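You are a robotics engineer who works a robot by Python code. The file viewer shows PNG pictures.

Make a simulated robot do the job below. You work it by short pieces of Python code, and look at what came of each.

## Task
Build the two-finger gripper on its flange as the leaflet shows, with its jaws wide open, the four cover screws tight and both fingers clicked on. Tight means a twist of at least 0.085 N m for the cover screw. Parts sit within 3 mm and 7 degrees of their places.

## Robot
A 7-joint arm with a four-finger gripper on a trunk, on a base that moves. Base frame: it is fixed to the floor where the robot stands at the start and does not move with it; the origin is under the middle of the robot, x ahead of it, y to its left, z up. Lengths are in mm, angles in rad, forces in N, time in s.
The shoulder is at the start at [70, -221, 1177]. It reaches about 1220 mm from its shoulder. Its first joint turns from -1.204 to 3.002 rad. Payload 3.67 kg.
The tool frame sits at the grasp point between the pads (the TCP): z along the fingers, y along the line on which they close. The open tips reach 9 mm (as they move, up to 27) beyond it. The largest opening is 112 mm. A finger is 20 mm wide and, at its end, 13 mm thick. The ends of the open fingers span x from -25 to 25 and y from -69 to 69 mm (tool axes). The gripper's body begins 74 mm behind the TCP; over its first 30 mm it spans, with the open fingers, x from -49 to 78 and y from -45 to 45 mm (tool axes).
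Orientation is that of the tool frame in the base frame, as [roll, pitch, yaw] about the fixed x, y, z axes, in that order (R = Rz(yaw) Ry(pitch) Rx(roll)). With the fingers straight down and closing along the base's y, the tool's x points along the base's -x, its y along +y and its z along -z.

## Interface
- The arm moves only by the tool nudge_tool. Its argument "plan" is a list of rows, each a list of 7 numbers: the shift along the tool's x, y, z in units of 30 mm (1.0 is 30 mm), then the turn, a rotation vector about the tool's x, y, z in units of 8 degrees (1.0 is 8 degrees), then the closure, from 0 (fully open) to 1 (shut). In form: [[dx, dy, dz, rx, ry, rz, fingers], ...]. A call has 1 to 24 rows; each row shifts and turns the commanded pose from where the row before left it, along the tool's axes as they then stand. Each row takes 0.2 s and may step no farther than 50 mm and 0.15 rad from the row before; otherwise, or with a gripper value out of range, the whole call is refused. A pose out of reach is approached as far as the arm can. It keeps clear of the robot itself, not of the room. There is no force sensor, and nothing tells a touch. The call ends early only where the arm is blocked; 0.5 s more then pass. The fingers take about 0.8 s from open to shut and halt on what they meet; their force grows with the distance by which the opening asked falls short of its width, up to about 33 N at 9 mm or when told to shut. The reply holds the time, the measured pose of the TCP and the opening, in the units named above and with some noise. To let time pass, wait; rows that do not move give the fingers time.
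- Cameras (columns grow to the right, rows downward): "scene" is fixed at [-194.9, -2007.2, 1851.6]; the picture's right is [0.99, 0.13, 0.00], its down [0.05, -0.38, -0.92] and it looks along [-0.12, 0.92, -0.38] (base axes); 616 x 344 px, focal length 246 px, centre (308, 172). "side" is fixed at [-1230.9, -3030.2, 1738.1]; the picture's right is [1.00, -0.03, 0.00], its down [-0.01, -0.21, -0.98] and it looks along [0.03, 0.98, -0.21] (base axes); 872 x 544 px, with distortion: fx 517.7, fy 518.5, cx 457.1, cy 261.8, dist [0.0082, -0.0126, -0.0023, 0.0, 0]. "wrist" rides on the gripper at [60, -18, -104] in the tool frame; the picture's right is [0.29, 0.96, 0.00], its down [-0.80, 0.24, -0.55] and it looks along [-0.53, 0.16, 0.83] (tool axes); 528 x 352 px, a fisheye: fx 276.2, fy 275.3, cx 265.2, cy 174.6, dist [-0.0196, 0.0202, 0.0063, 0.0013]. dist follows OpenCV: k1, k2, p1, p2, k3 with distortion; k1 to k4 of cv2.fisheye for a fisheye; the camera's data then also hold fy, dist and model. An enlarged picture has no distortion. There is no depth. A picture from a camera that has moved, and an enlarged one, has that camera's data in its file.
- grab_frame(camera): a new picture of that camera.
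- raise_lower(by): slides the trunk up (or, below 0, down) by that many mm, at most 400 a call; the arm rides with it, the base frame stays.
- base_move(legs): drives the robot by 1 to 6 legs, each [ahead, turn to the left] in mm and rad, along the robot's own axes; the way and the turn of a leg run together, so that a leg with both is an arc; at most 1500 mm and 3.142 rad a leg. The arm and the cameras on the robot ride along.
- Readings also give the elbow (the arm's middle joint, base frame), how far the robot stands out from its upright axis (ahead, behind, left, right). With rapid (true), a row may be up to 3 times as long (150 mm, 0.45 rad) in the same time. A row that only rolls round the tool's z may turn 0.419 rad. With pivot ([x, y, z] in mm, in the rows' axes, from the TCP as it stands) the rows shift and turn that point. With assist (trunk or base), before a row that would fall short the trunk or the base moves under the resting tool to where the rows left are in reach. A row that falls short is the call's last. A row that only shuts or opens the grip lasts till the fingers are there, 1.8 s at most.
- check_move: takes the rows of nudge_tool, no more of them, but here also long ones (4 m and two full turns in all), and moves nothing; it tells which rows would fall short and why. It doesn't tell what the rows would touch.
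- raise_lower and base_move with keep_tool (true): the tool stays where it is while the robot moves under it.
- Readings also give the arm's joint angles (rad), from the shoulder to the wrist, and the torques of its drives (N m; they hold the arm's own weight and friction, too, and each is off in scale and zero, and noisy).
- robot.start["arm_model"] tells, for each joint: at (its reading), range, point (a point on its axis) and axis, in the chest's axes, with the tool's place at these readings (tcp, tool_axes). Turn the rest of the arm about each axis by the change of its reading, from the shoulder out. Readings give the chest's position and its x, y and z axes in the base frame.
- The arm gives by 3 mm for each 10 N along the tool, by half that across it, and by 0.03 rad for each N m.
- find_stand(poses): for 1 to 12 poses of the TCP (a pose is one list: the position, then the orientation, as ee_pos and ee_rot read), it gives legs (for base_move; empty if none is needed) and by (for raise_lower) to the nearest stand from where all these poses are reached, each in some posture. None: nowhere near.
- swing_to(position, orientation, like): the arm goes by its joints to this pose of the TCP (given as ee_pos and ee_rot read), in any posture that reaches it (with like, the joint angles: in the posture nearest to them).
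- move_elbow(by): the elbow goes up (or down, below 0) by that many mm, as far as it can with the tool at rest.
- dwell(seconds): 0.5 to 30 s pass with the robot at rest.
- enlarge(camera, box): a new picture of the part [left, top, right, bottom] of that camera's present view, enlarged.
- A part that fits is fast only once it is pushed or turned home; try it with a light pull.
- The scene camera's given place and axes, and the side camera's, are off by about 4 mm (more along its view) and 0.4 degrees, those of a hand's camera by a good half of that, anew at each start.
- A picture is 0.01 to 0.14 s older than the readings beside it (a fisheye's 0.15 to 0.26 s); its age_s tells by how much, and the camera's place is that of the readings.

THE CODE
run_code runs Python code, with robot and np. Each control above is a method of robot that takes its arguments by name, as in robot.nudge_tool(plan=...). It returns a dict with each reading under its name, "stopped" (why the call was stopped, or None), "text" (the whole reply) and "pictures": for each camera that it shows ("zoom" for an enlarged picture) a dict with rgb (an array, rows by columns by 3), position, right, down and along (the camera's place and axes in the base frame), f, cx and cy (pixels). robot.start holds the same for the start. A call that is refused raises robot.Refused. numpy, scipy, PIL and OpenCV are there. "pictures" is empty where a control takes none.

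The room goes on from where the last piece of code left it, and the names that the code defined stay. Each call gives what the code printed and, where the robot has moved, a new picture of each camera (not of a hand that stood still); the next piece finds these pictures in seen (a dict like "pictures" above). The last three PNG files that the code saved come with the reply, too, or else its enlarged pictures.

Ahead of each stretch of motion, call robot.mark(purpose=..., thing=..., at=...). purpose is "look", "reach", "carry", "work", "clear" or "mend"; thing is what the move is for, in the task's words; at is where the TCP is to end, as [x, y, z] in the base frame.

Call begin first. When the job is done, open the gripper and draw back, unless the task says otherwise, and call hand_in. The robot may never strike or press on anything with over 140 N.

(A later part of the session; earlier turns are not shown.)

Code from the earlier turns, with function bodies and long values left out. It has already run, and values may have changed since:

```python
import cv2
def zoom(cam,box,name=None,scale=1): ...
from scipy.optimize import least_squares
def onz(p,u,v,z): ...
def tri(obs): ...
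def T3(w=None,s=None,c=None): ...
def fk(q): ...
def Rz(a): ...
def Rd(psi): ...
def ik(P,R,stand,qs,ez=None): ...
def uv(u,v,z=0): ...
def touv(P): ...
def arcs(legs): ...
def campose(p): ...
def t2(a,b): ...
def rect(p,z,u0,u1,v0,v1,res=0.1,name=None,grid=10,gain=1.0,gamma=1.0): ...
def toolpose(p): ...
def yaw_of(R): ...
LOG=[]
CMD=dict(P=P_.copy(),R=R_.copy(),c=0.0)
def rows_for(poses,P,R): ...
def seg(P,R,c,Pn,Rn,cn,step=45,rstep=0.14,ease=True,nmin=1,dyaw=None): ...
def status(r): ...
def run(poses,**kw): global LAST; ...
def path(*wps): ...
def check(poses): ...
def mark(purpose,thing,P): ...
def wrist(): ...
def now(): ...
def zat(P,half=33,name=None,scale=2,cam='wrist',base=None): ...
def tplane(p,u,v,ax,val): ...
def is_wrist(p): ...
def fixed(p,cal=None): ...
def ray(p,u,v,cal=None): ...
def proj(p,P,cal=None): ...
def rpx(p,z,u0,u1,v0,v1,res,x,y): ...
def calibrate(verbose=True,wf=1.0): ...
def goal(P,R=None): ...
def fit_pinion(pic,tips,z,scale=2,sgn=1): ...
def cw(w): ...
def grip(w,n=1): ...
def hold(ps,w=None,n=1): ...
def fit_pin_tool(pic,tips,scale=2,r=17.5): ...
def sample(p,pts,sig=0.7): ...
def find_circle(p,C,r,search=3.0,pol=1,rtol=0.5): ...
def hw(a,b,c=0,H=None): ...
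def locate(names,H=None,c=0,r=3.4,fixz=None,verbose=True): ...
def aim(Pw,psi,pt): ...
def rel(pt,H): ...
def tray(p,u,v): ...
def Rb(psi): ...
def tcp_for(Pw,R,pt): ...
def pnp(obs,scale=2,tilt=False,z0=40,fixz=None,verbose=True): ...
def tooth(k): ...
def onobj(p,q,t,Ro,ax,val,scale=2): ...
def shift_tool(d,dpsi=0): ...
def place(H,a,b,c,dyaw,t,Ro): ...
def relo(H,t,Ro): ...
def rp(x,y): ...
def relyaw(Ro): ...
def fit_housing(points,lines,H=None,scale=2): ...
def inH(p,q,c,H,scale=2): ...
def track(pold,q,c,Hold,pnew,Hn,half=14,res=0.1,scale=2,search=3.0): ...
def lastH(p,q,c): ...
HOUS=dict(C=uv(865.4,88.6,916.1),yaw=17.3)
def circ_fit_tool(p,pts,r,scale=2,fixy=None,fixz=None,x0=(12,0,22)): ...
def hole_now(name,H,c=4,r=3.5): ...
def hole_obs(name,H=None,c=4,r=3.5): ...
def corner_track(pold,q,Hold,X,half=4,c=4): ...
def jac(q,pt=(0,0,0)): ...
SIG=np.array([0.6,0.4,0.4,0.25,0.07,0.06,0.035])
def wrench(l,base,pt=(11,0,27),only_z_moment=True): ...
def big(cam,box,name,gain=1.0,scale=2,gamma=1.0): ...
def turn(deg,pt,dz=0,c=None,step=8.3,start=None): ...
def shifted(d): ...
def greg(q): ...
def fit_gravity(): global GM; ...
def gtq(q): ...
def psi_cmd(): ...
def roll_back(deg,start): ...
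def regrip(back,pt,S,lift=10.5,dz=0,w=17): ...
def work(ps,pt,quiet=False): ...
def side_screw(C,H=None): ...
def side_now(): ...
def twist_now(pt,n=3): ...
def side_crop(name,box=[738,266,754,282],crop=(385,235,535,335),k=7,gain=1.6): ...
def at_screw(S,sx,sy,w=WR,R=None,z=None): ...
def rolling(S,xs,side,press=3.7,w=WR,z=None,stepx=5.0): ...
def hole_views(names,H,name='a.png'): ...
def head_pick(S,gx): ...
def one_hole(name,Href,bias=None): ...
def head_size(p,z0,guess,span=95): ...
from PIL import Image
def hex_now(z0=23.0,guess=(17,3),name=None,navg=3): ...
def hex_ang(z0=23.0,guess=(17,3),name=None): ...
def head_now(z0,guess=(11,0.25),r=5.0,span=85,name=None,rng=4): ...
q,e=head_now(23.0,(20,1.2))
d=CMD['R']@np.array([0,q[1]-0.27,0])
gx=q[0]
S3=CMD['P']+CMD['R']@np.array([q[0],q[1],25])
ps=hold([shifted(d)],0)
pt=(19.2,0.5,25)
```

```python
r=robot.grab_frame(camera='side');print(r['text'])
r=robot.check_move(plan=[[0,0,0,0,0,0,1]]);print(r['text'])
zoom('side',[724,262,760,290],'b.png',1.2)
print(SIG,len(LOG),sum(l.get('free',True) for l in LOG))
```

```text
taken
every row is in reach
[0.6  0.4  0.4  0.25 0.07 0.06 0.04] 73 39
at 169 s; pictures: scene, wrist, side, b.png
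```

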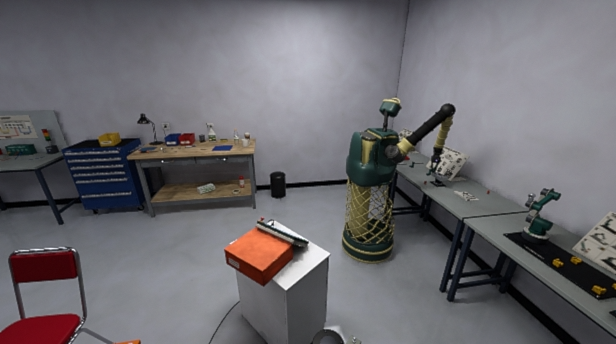

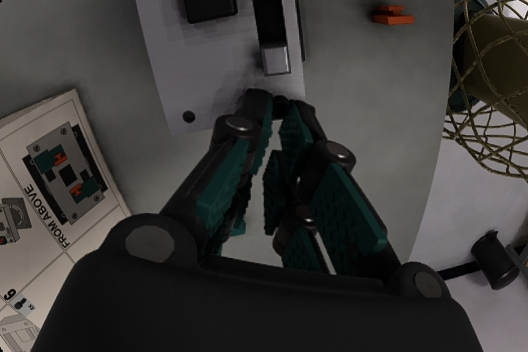

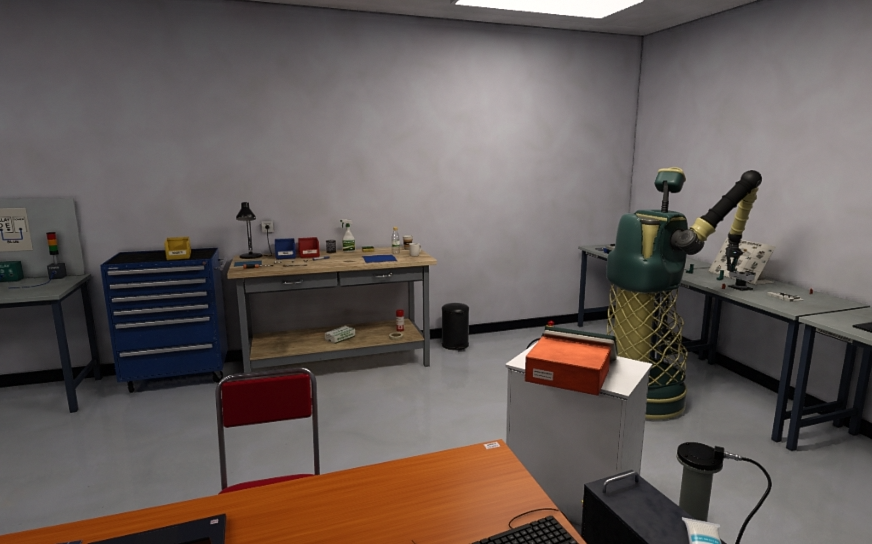

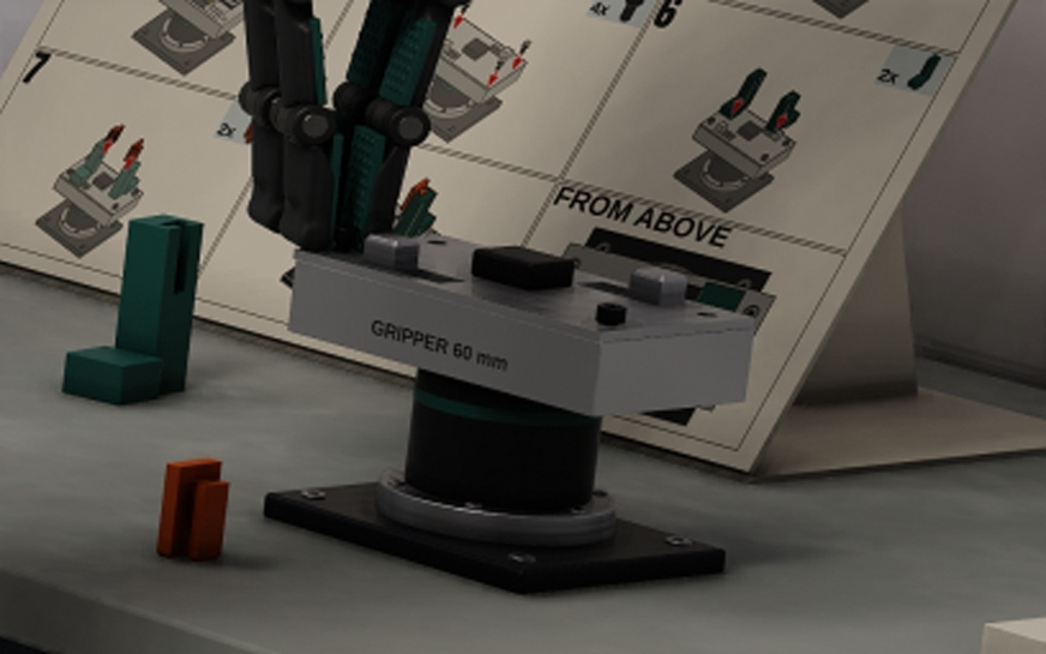

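```python
P,R,c=CMD['P'].copy(),CMD['R'].copy(),cw(16)
ps=[(P,R,c)]+turn(-70,pt,start=(P,R,c),step=8.4)
work(hold(ps,n=1),pt)
twist_now(pt,2)
a0=hex_ang(guess=(19.2,0.6),name='h0.png')
```

```text
NOTE ["joints allow a turn about the tool's z of: [1.571, -5.236]"]
t 171.2 cam-tcp [829.02 166.92 949.41] yaw 153.09 err [0.23 3.41 0.11] rot err(deg) [-0.09 -0.15  0.09] ee-cam [-1.18  0.14 -0.01] w 15.5 stopped None
   q [2.42 0.39 0.55 2.24 2.02 0.72 2.04] tq [32.59 -4.24  9.4  -5.38 -0.36 -0.21  0.09] elbow [ 691.33 -130.1  1521.9 ]
   force [ 1.76  0.28 -0.57] twist 0.012
force [ 1.28  0.27 -0.06] twist [-0.01  0.05]
head (tool) [19.69  3.41 23.  ] fit 0.071
hex tool 55.9  world(cw) 22.8  strength 0.046
at 172 s; pictures: scene, wrist, side, h0.png
```

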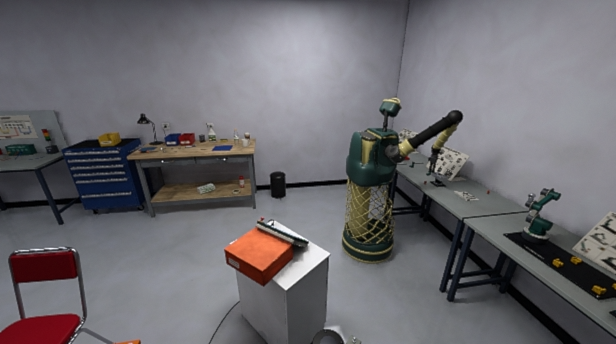

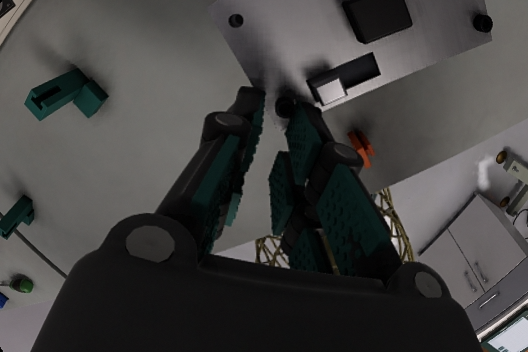

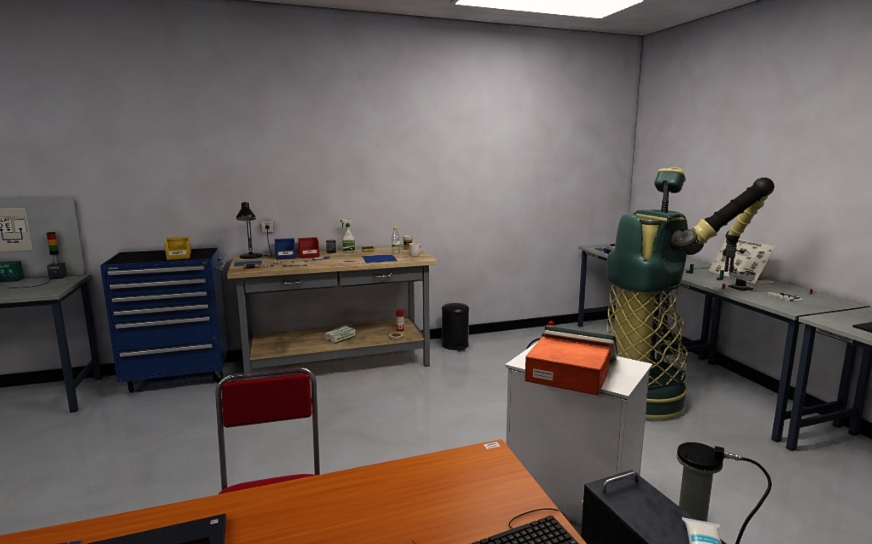

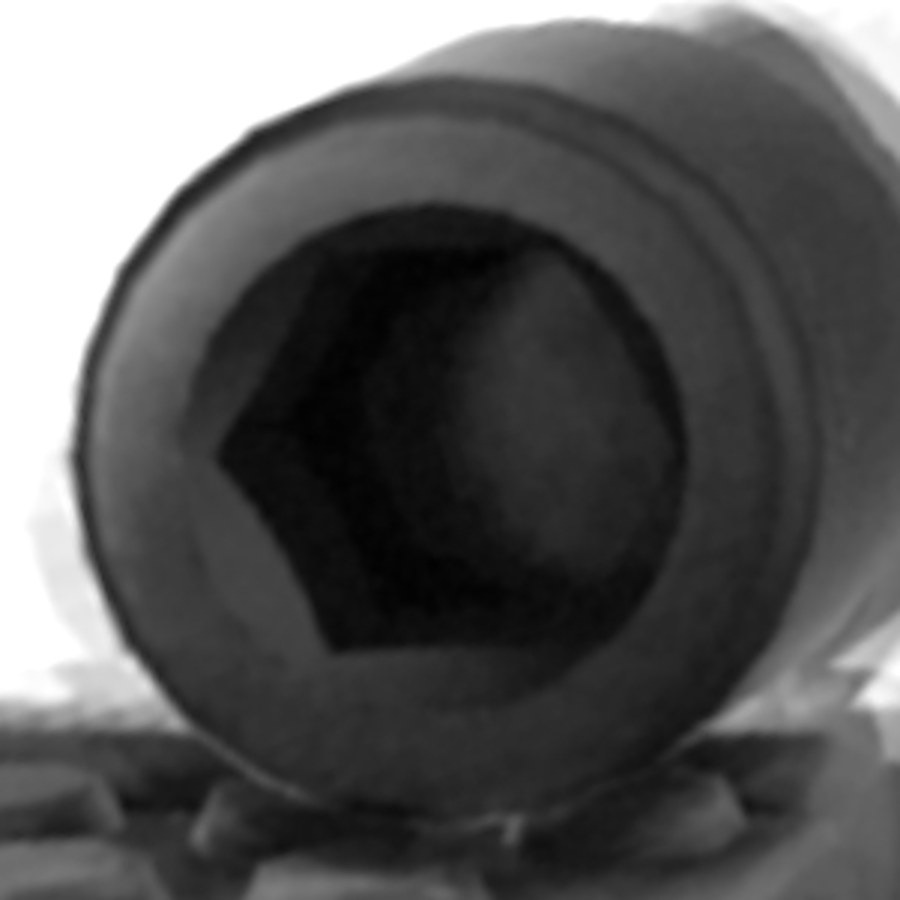

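```python
d=CMD['R']@np.array([0.2,3.41-0.4,0]);pt=(19.5,0.4,25)
ps=hold([shifted(d)],0)
ps+=turn(45,pt,start=ps[-1])
work(ps,pt)
twist_now(pt,4)
a1=hex_ang(guess=(19.5,0.6),name='h1.png')
```

```text
NOTE ["joints allow a turn about the tool's z of: [0.873, -5.934]"]
t 174.4 cam-tcp [841.59 171.55 948.96] yaw 108.90 err [ 0.88  4.89 -0.34] rot err(deg) [ 0.26 -0.06  0.9 ] ee-cam [ 0.57  0.1  -1.56] w 10.1 stopped None
   q [2.48 0.26 0.45 2.21 2.21 0.59 2.65] tq [33.22 -1.84  5.01 -2.15  0.3   1.45  0.21] elbow [ 684.66  -72.   1556.6 ]
   force [-4.68 -4.15  3.92] twist 0.045
force [-4.83 -4.11  4.69] twist [0.07 0.06 0.06 0.03]
head (tool) [19.62  0.87 23.  ] fit 0.121
hex tool 59.7  world(cw) 10.9  strength 0.056
at 176 s; pictures: scene, wrist, side, h1.png
```

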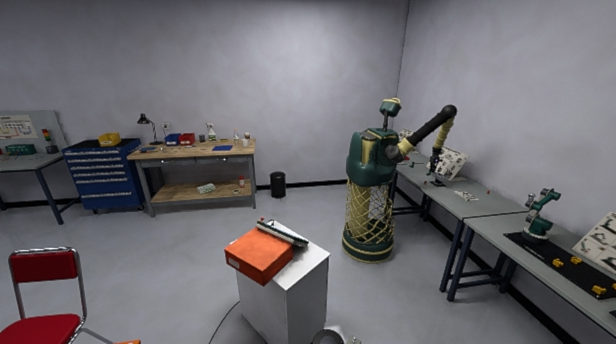

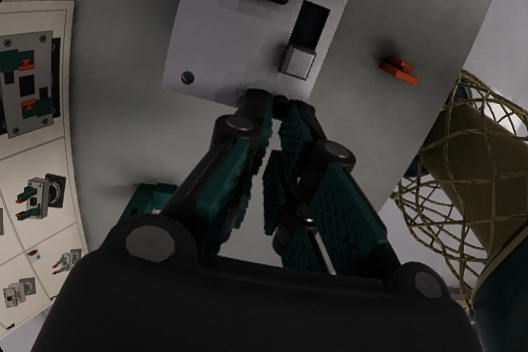

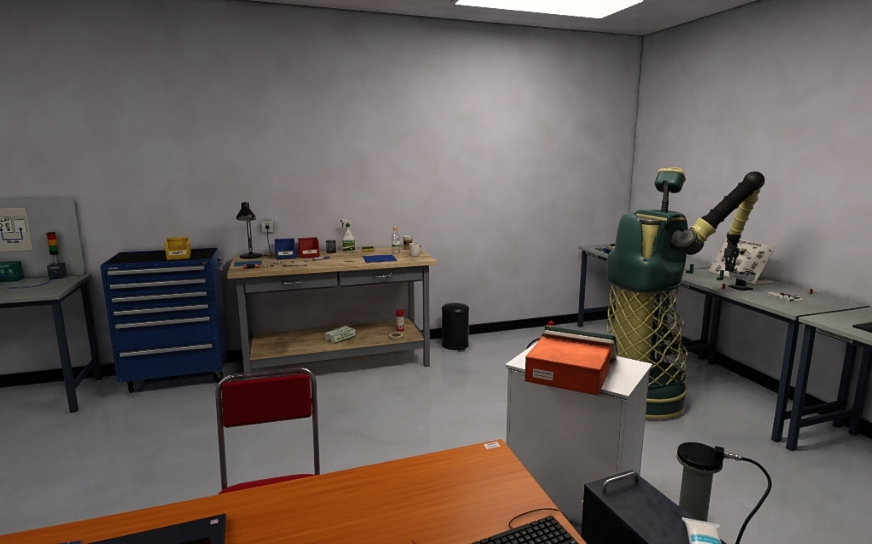

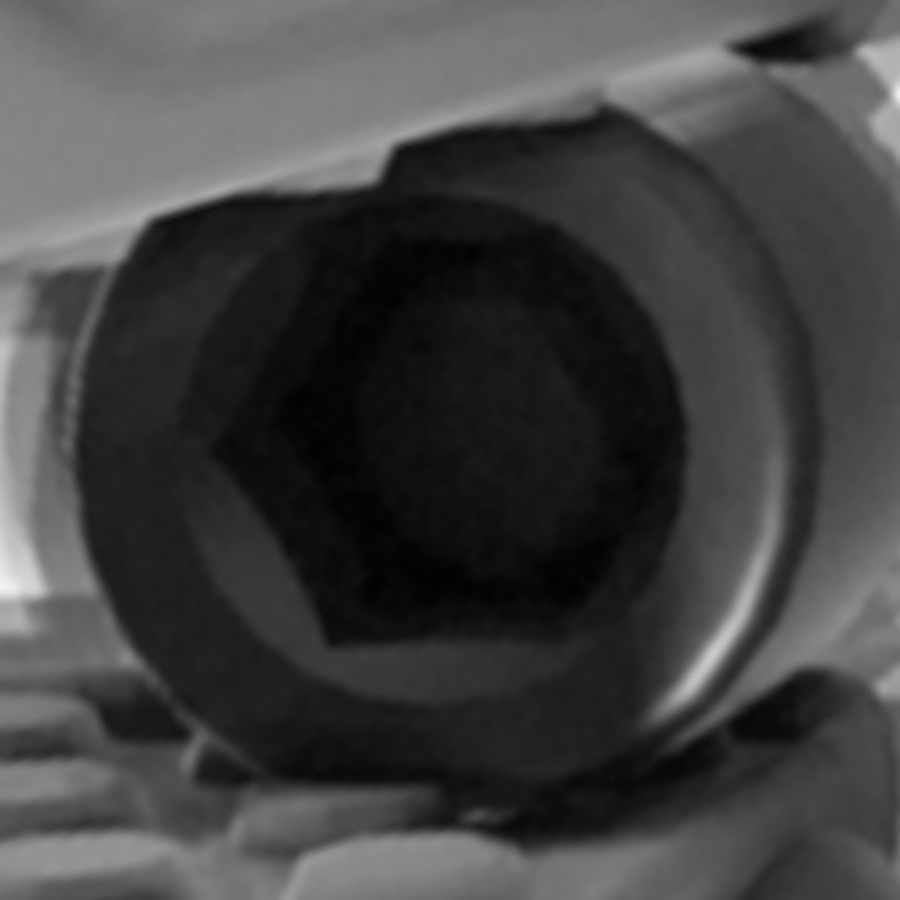

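```python
ps=turn(28,pt,start=shifted(uv(1.0,1.6,0)))
work(ps,pt)
twist_now(pt,4)
a1=hex_ang(guess=(19.5,0.6),name='h1.png')
```

```text
NOTE ["joints allow a turn about the tool's z of: [0.349, -6.283]"]
t 177.6 cam-tcp [851.35 168.44 948.46] yaw 80.56 err [ 0.53  2.65 -0.84] rot err(deg) [ 0.22 -0.1   0.56] ee-cam [ 0.26  0.57 -0.06] w 10.1 stopped None
   q [2.52 0.14 0.36 2.19 2.44 0.5  2.94] tq [32.57 -0.42  4.47 -3.02  0.35  1.22  0.22] elbow [ 669.87  -15.25 1575.4 ]
   force [-5.28 -1.89  5.47] twist 0.076
force [-4.99 -1.41  4.81] twist [0.08 0.   0.06 0.08]
head (tool) [19.59  0.88 23.  ] fit 0.122
hex tool 57.9  world(cw) 37.5  strength 0.055
at 180 s; pictures: scene, wrist, side, h1.png
```

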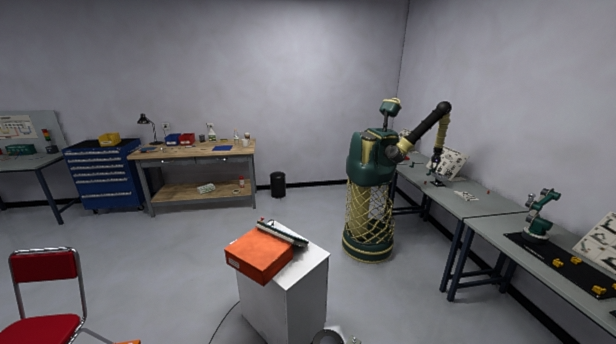

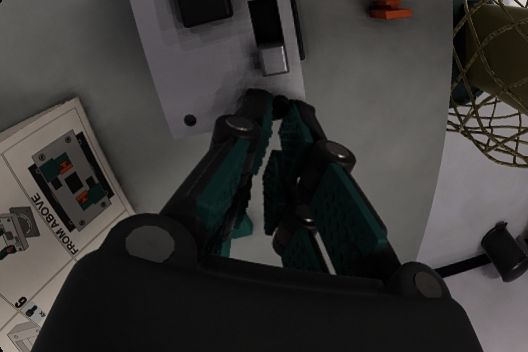

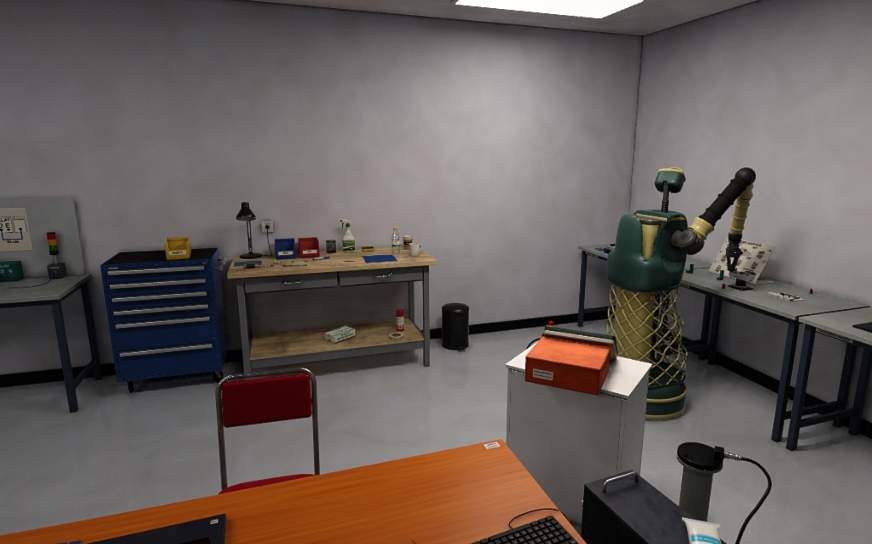

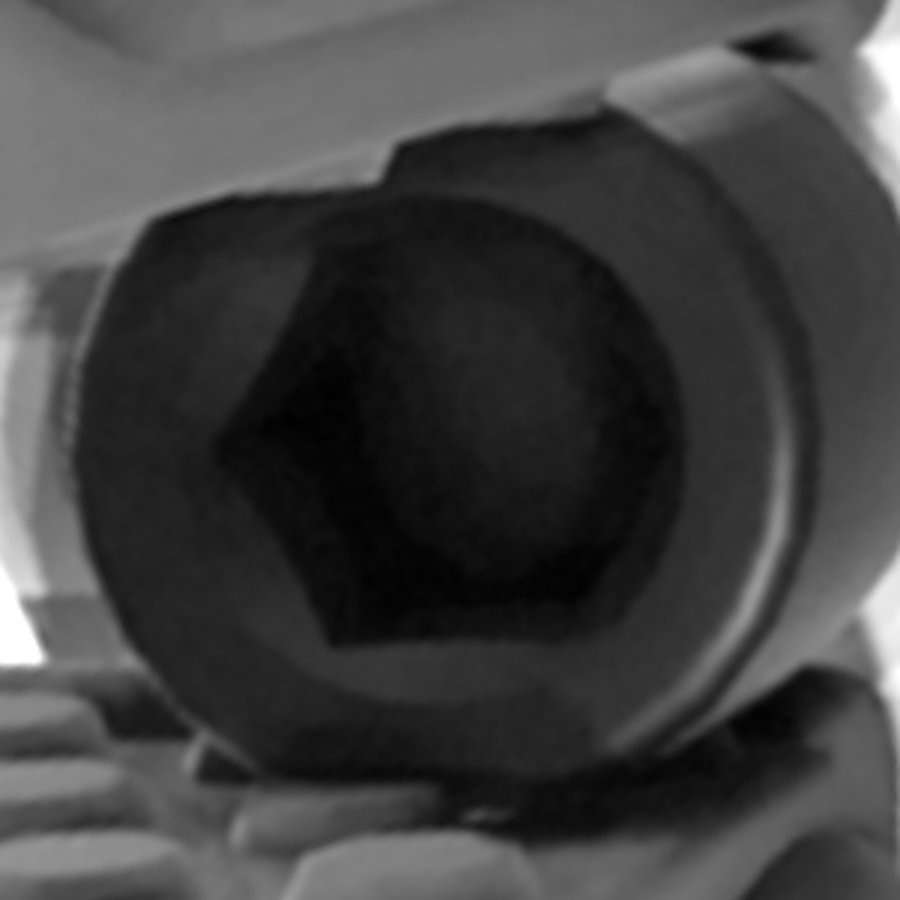

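```python
work(hold([],20),pt)
twist_now(pt,2)
sp=robot.grab_frame(camera='side')['pictures']['side']
print(proj(sp,hw(-24,61,7,HOUS)),proj(sp,hw(-24,-61,7,HOUS)))
s=np.mean([zoom('side',[728,266,750,280])['rgb'].astype(float) for _ in range(6)],0);print(s.shape)
im=np.clip((s/255)**0.6*255*1.3,0,255).astype(np.uint8)
Image.fromarray(cv2.resize(im[150:450,150:850],None,fx=2.2,fy=2.2,interpolation=cv2.INTER_CUBIC)).save('b.png')
```

```text
NOTE ["joints allow a turn about the tool's z of: [0.349, -6.283]"]
t 180.7 cam-tcp [849.24 168.67 950.18] yaw 80.12 err [-1.57  2.88  0.88] rot err(deg) [ 0.06 -0.08  0.12] ee-cam [-1.18  0.44 -1.18] w 19.7 stopped None
   q [2.52 0.14 0.36 2.19 2.44 0.5  2.95] tq [32.21  0.2   4.58 -6.53 -0.3  -0.06  0.05] elbow [ 666.94  -11.67 1579.7 ]
   force [ 0.93 -0.61  2.3 ] twist -0.006
force [ 0.91 -0.47  2.59] twist [0.03 0.01]
[730.93 268.87] [745.73 272.77]
(545, 872, 3)
at 182 s; pictures: scene, wrist, side, b.png
```

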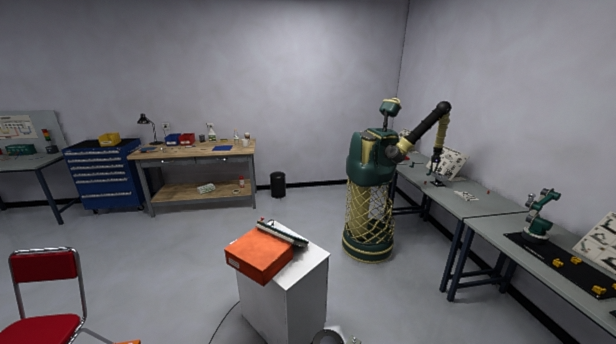

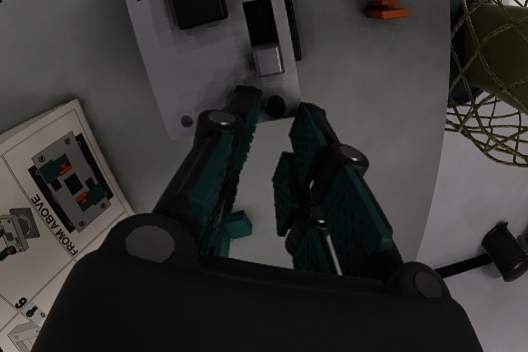

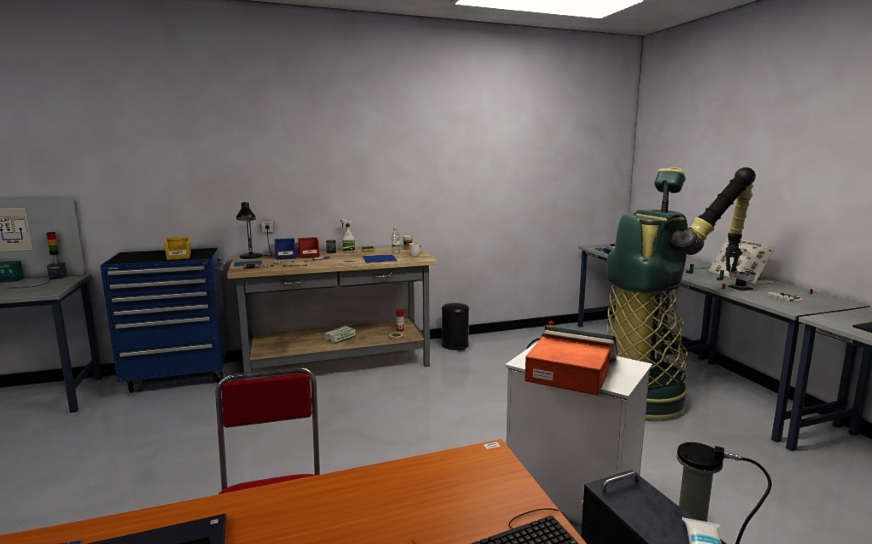

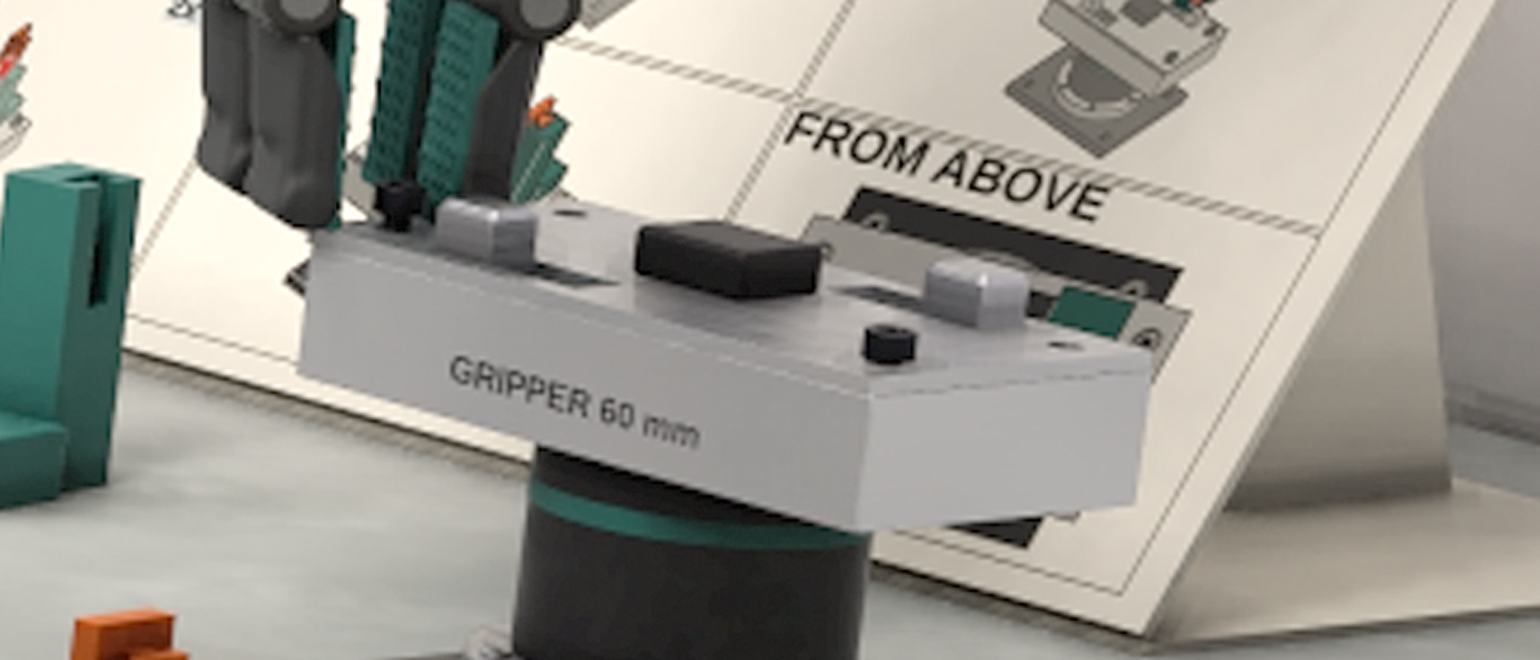

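```python
q,e=head_now(21.0,(19,0.3))
pt=(q[0],q[1],25)
ps=turn(-28,pt,c=cw(16),step=8.4)
work(hold(ps,n=3),pt)
a0=hex_ang(z0=21,guess=(19.2,0.6),name='h0.png')
```

```text
head (tool) [19.42 -1.62 21.  ] fit 0.062
NOTE ["joints allow a turn about the tool's z of: [0.873, -5.934]"]
t 183.1 cam-tcp [839.9  170.04 949.92] yaw 108.24 err [-1.61  2.74  0.62] rot err(deg) [0.3  0.01 0.24] ee-cam [-0.63 -0.81  0.88] w 16.3 stopped None
   q [2.49 0.23 0.42 2.21 2.26 0.56 2.62] tq [33.13 -1.35  7.42 -6.13 -0.06 -0.02  0.1 ] elbow [ 677.79  -58.51 1565.9 ]
   force [-0.09  0.4   4.83] twist 0.016
head (tool) [19.21 -1.22 21.  ] fit 0.055
hex tool 25.6  world(cw) 37.4  strength 0.053
at 183 s; pictures: scene, wrist, side, h0.png
```

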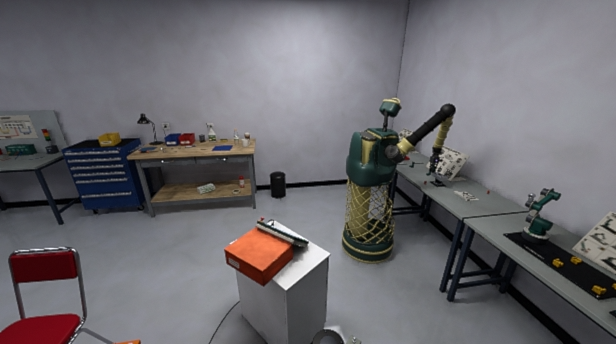

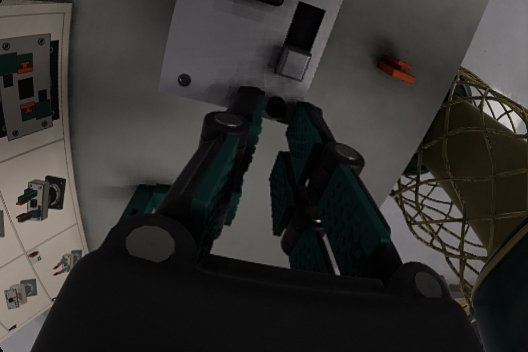

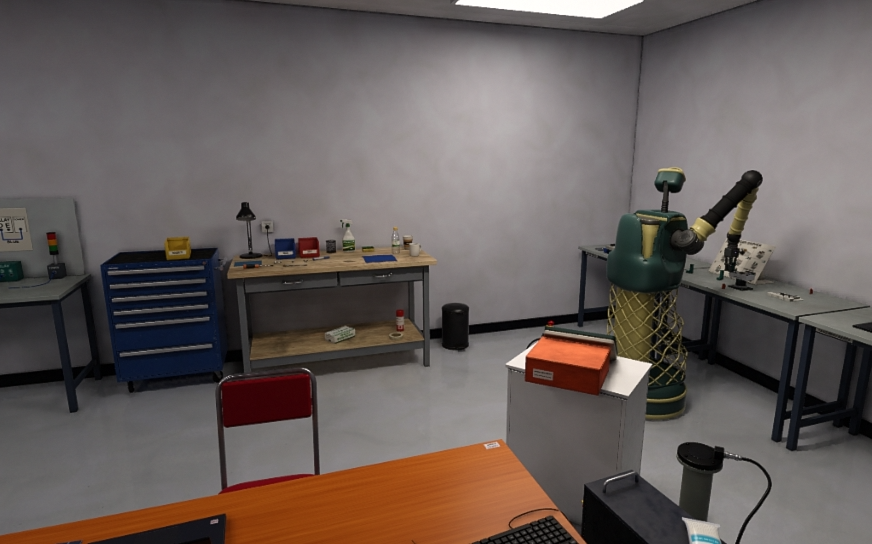

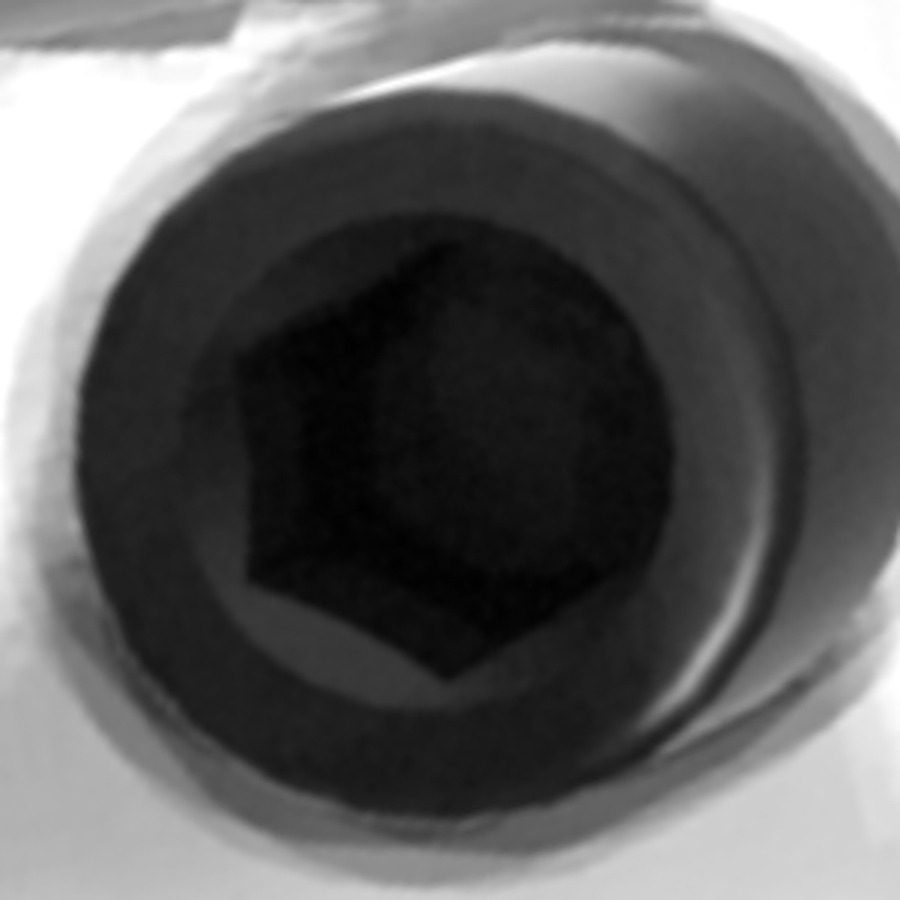

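```python
S3=CMD['P']+CMD['R']@np.array([19.3,-1.2,25]);print(S3)
ps=rolling(S3,[19.3,22.5],0,press=6.5,z=948.6,stepx=5.7)
work(hold(ps,n=3),(22,3,25))
a1=hex_ang(z0=22.5,guess=(22,3.5),name='h1.png');print((a1-a0)%60)
```

```text
[755.73 401.18 924.3 ]
NOTE ["joints allow a turn about the tool's z of: [0.873, -5.934]"]
t 184.4 cam-tcp [845.85 171.94 949.93] yaw 107.85 err [-3.63  1.43  1.33] rot err(deg) [-0.09  0.41 -0.15] ee-cam [-0.36 -0.09 -1.43] w 14.9 stopped None
   q [2.48 0.23 0.43 2.19 2.27 0.58 2.61] tq [ 34.6   -2.04   8.86 -10.15  -0.83  -1.52  -0.05] elbow [ 679.29  -56.16 1561.8 ]
   force [6.4  3.37 2.82] twist -0.044
head (tool) [20.84  3.8  22.5 ] fit 0.09
hex tool 37.5  world(cw) 49.6  strength 0.048
12.247023643941205
at 185 s; pictures: scene, wrist, side, h1.png
```

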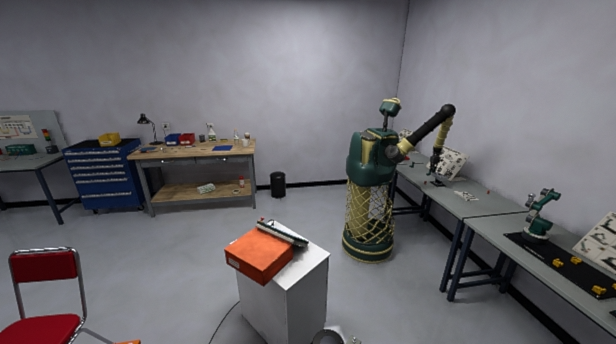

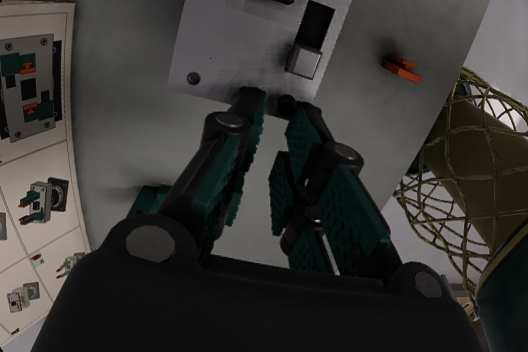

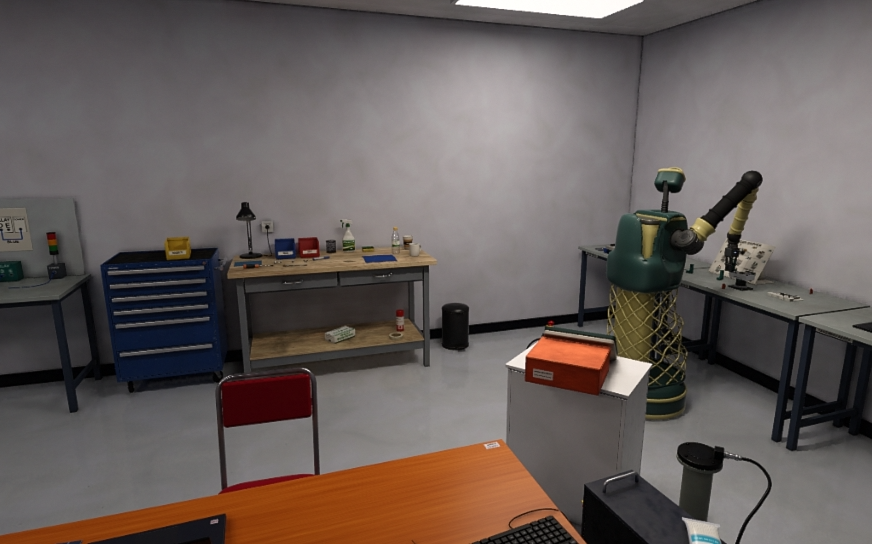

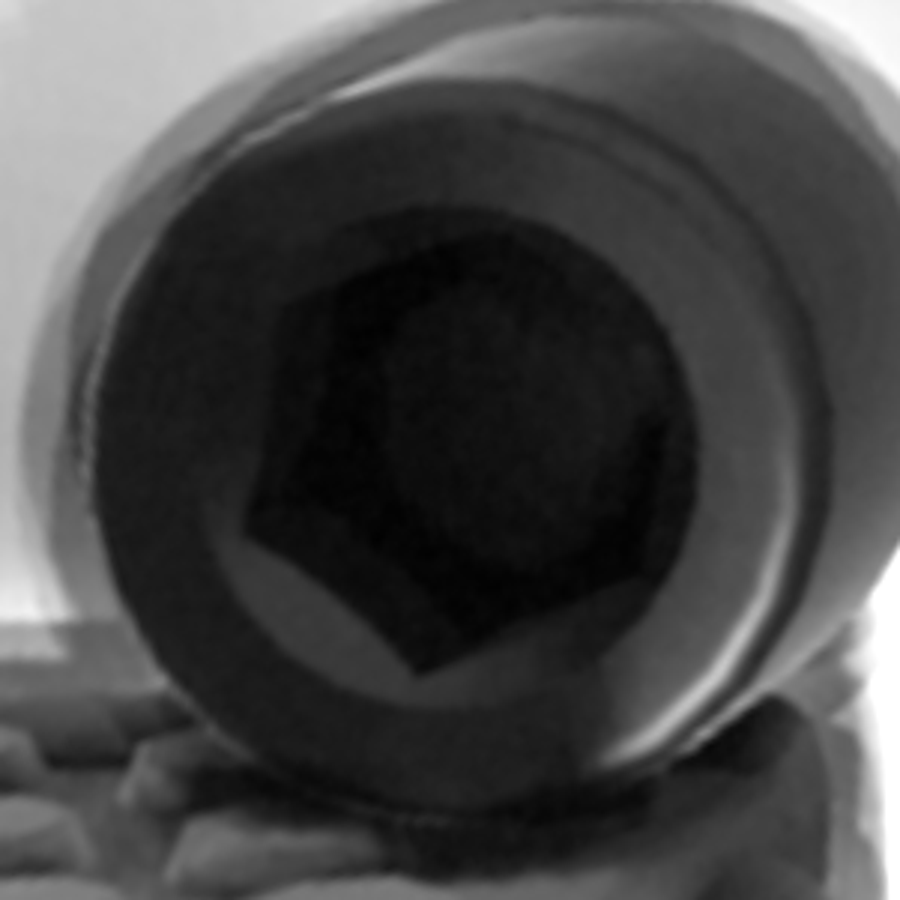

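```python
def rolling2(S,xs,side,press=9.5,w=13,z=None,stepx=6.2,wind=1.3):
    ps=[]
    for x0,x1 in zip(xs[:-1],xs[1:]):
        s=1 if x1>x0 else -1
        if s!=side: ps+=[at_screw(S,x0,s*press*0.35,w,z=z),at_screw(S,x0,s*press,w,z=z)];side=s
        xe=x1+s*wind;n=int(np.ceil(abs(xe-x0)/stepx))
        ps+=[at_screw(S,x0+(xe-x0)*i/n,s*press,w,z=z) for i in range(1,n+1)]
    return ps
ps=rolling2(S3,[22,12.8,23,12.8,23,12.8,17],1,z=948.4)
print(len(ps))
work(hold(ps,n=3),(17,3,25))
a0=hex_ang(z0=23,guess=(16.5,3.5),name='h0.png')
```

```text
23
NOTE ["joints allow a turn about the tool's z of: [0.873, -5.934]"]
NOTE ["joints allow a turn about the tool's z of: [0.873, -5.934]"]
t 190.6 cam-tcp [845.71 166.91 949.5 ] yaw 107.80 err [-6.77  0.6   1.1 ] rot err(deg) [-0.3   0.96 -0.2 ] ee-cam [-0.75 -0.26 -0.3 ] w 14.9 stopped None
   q [2.48 0.24 0.43 2.19 2.28 0.6  2.6 ] tq [ 37.02  -1.19   9.42 -16.38  -1.94  -2.89  -0.15] elbow [ 682.1   -59.81 1558.8 ]
   force [15.42  4.13  3.74] twist -0.060
head (tool) [16.2   3.85 23.  ] fit 0.072
hex tool 16.6  world(cw) 28.8  strength 0.058
at 191 s; pictures: scene, wrist, side, h0.png
```

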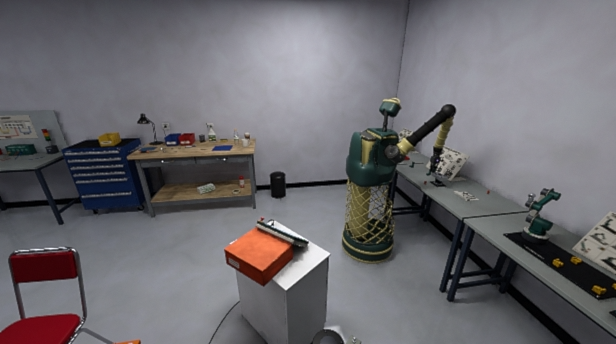

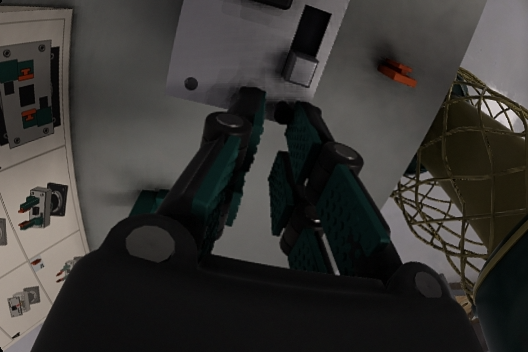

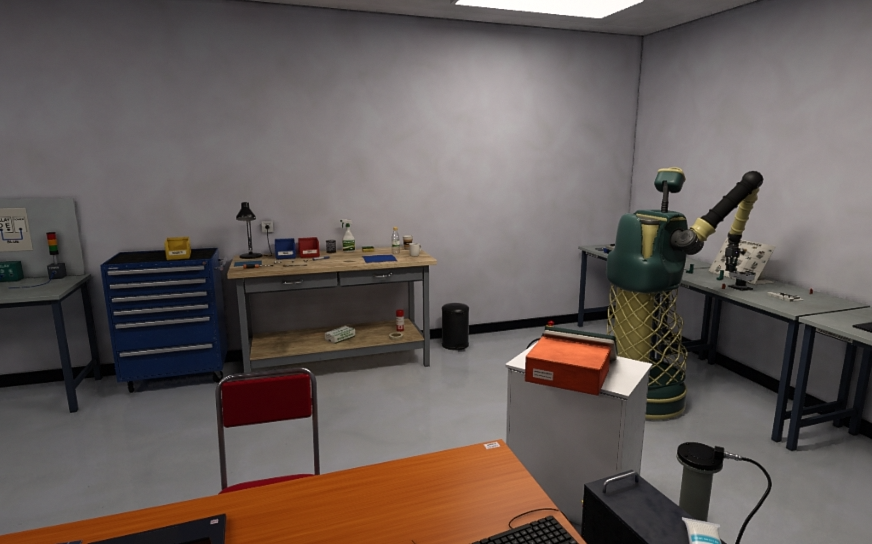

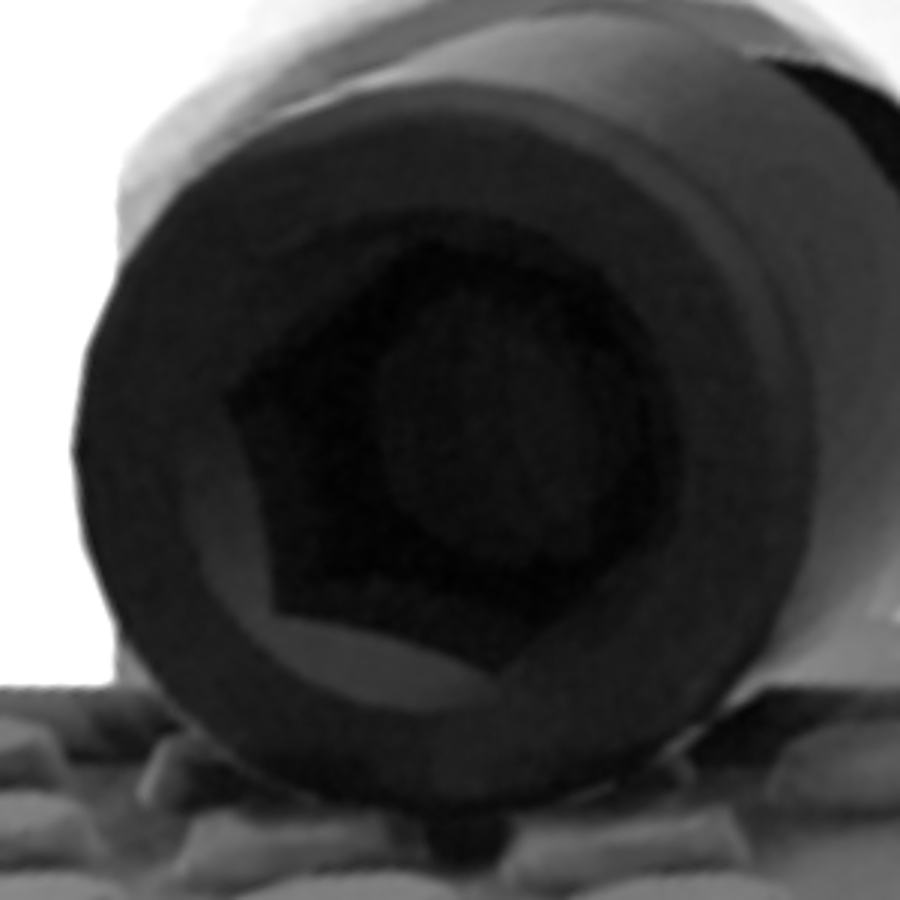

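```python
pw=wrist();P,R=now()
p=zat(P+R@np.array([18,3,25]),40,base=pw)
im=np.clip(((p['rgb']/255.)**0.6)*255*1.2,0,255).astype(np.uint8)
Image.fromarray(im).resize((1056,1056),Image.BICUBIC).save('h.png')
s=np.mean([zoom('side',[728,266,750,280])['rgb'].astype(float) for _ in range(4)],0)
im=np.clip((s/255)**0.6*255*1.3,0,255).astype(np.uint8)
Image.fromarray(cv2.resize(im[150:450,150:850],None,fx=2.2,fy=2.2,interpolation=cv2.INTER_CUBIC)).save('b.png')
```

```text
at 191 s; pictures: h.png, b.png
```

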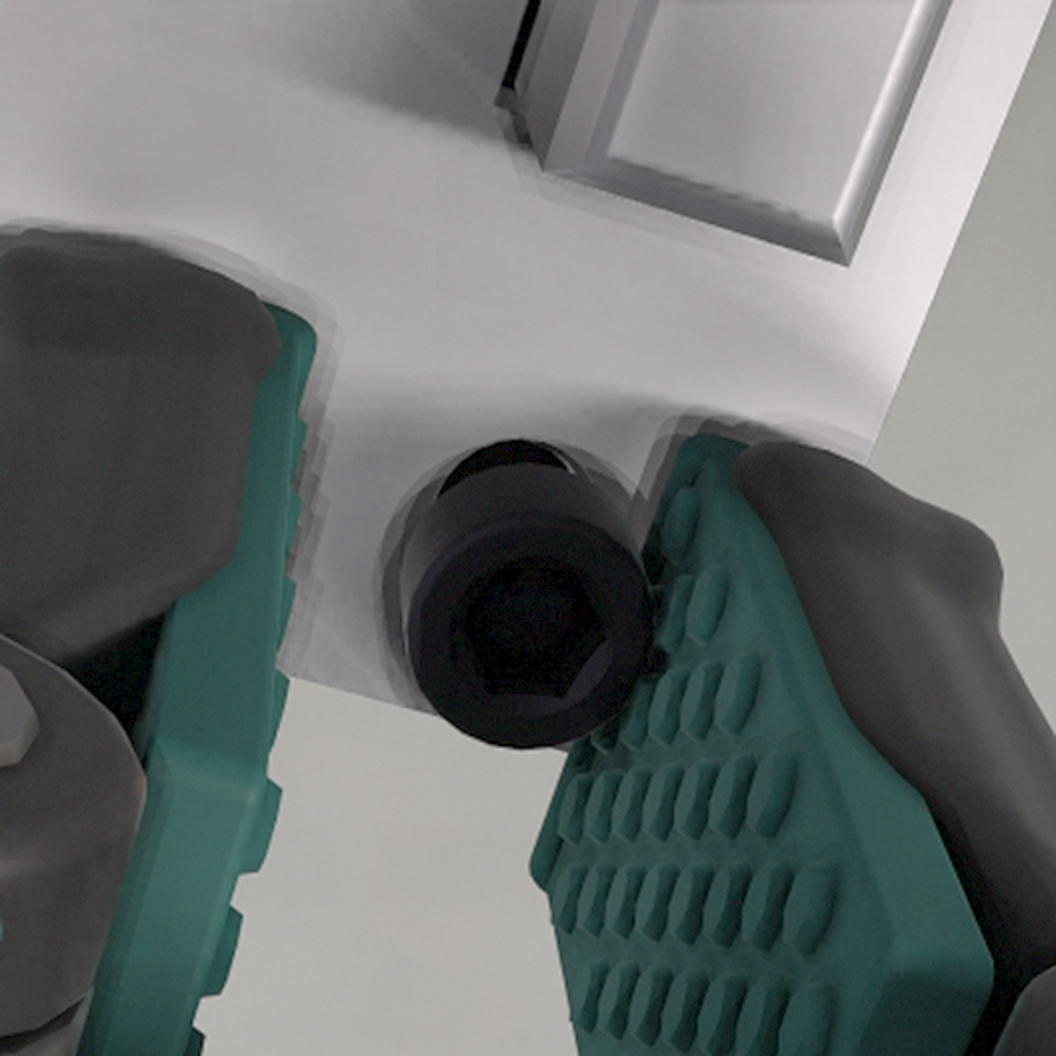

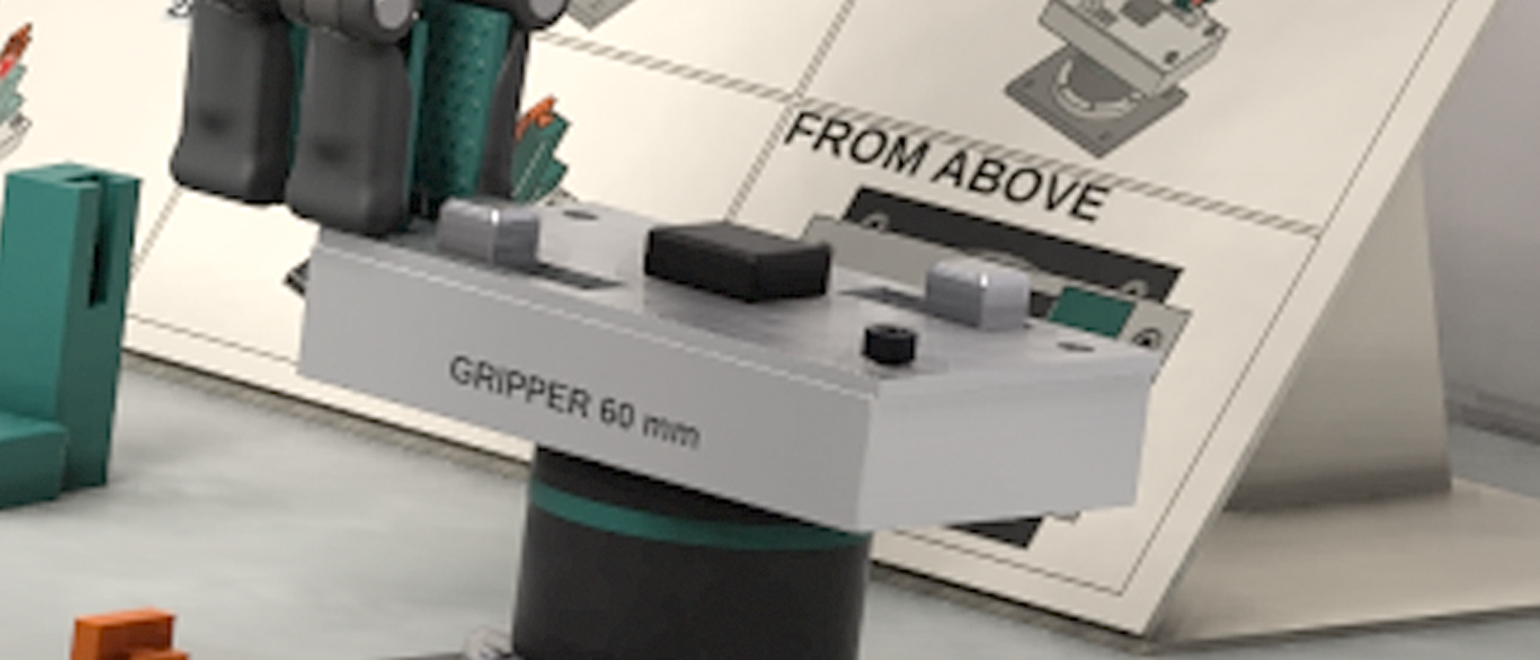

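```python
def side_avg(box=[728,266,750,280],n=8):
    return np.mean([zoom('side',box)['rgb'].astype(float) for _ in range(n)],0)
s=side_avg();im=np.clip((s/255)**0.7*255*1.5,0,255).astype(np.uint8)
a=np.hstack([im[235:335,275:335],im[300:400,515:575],im[290:390,640:700]])
Image.fromarray(cv2.resize(a,None,fx=8,fy=8,interpolation=cv2.INTER_CUBIC)).save('b.png')
```

```text
at 191 s; pictures: b.png
```

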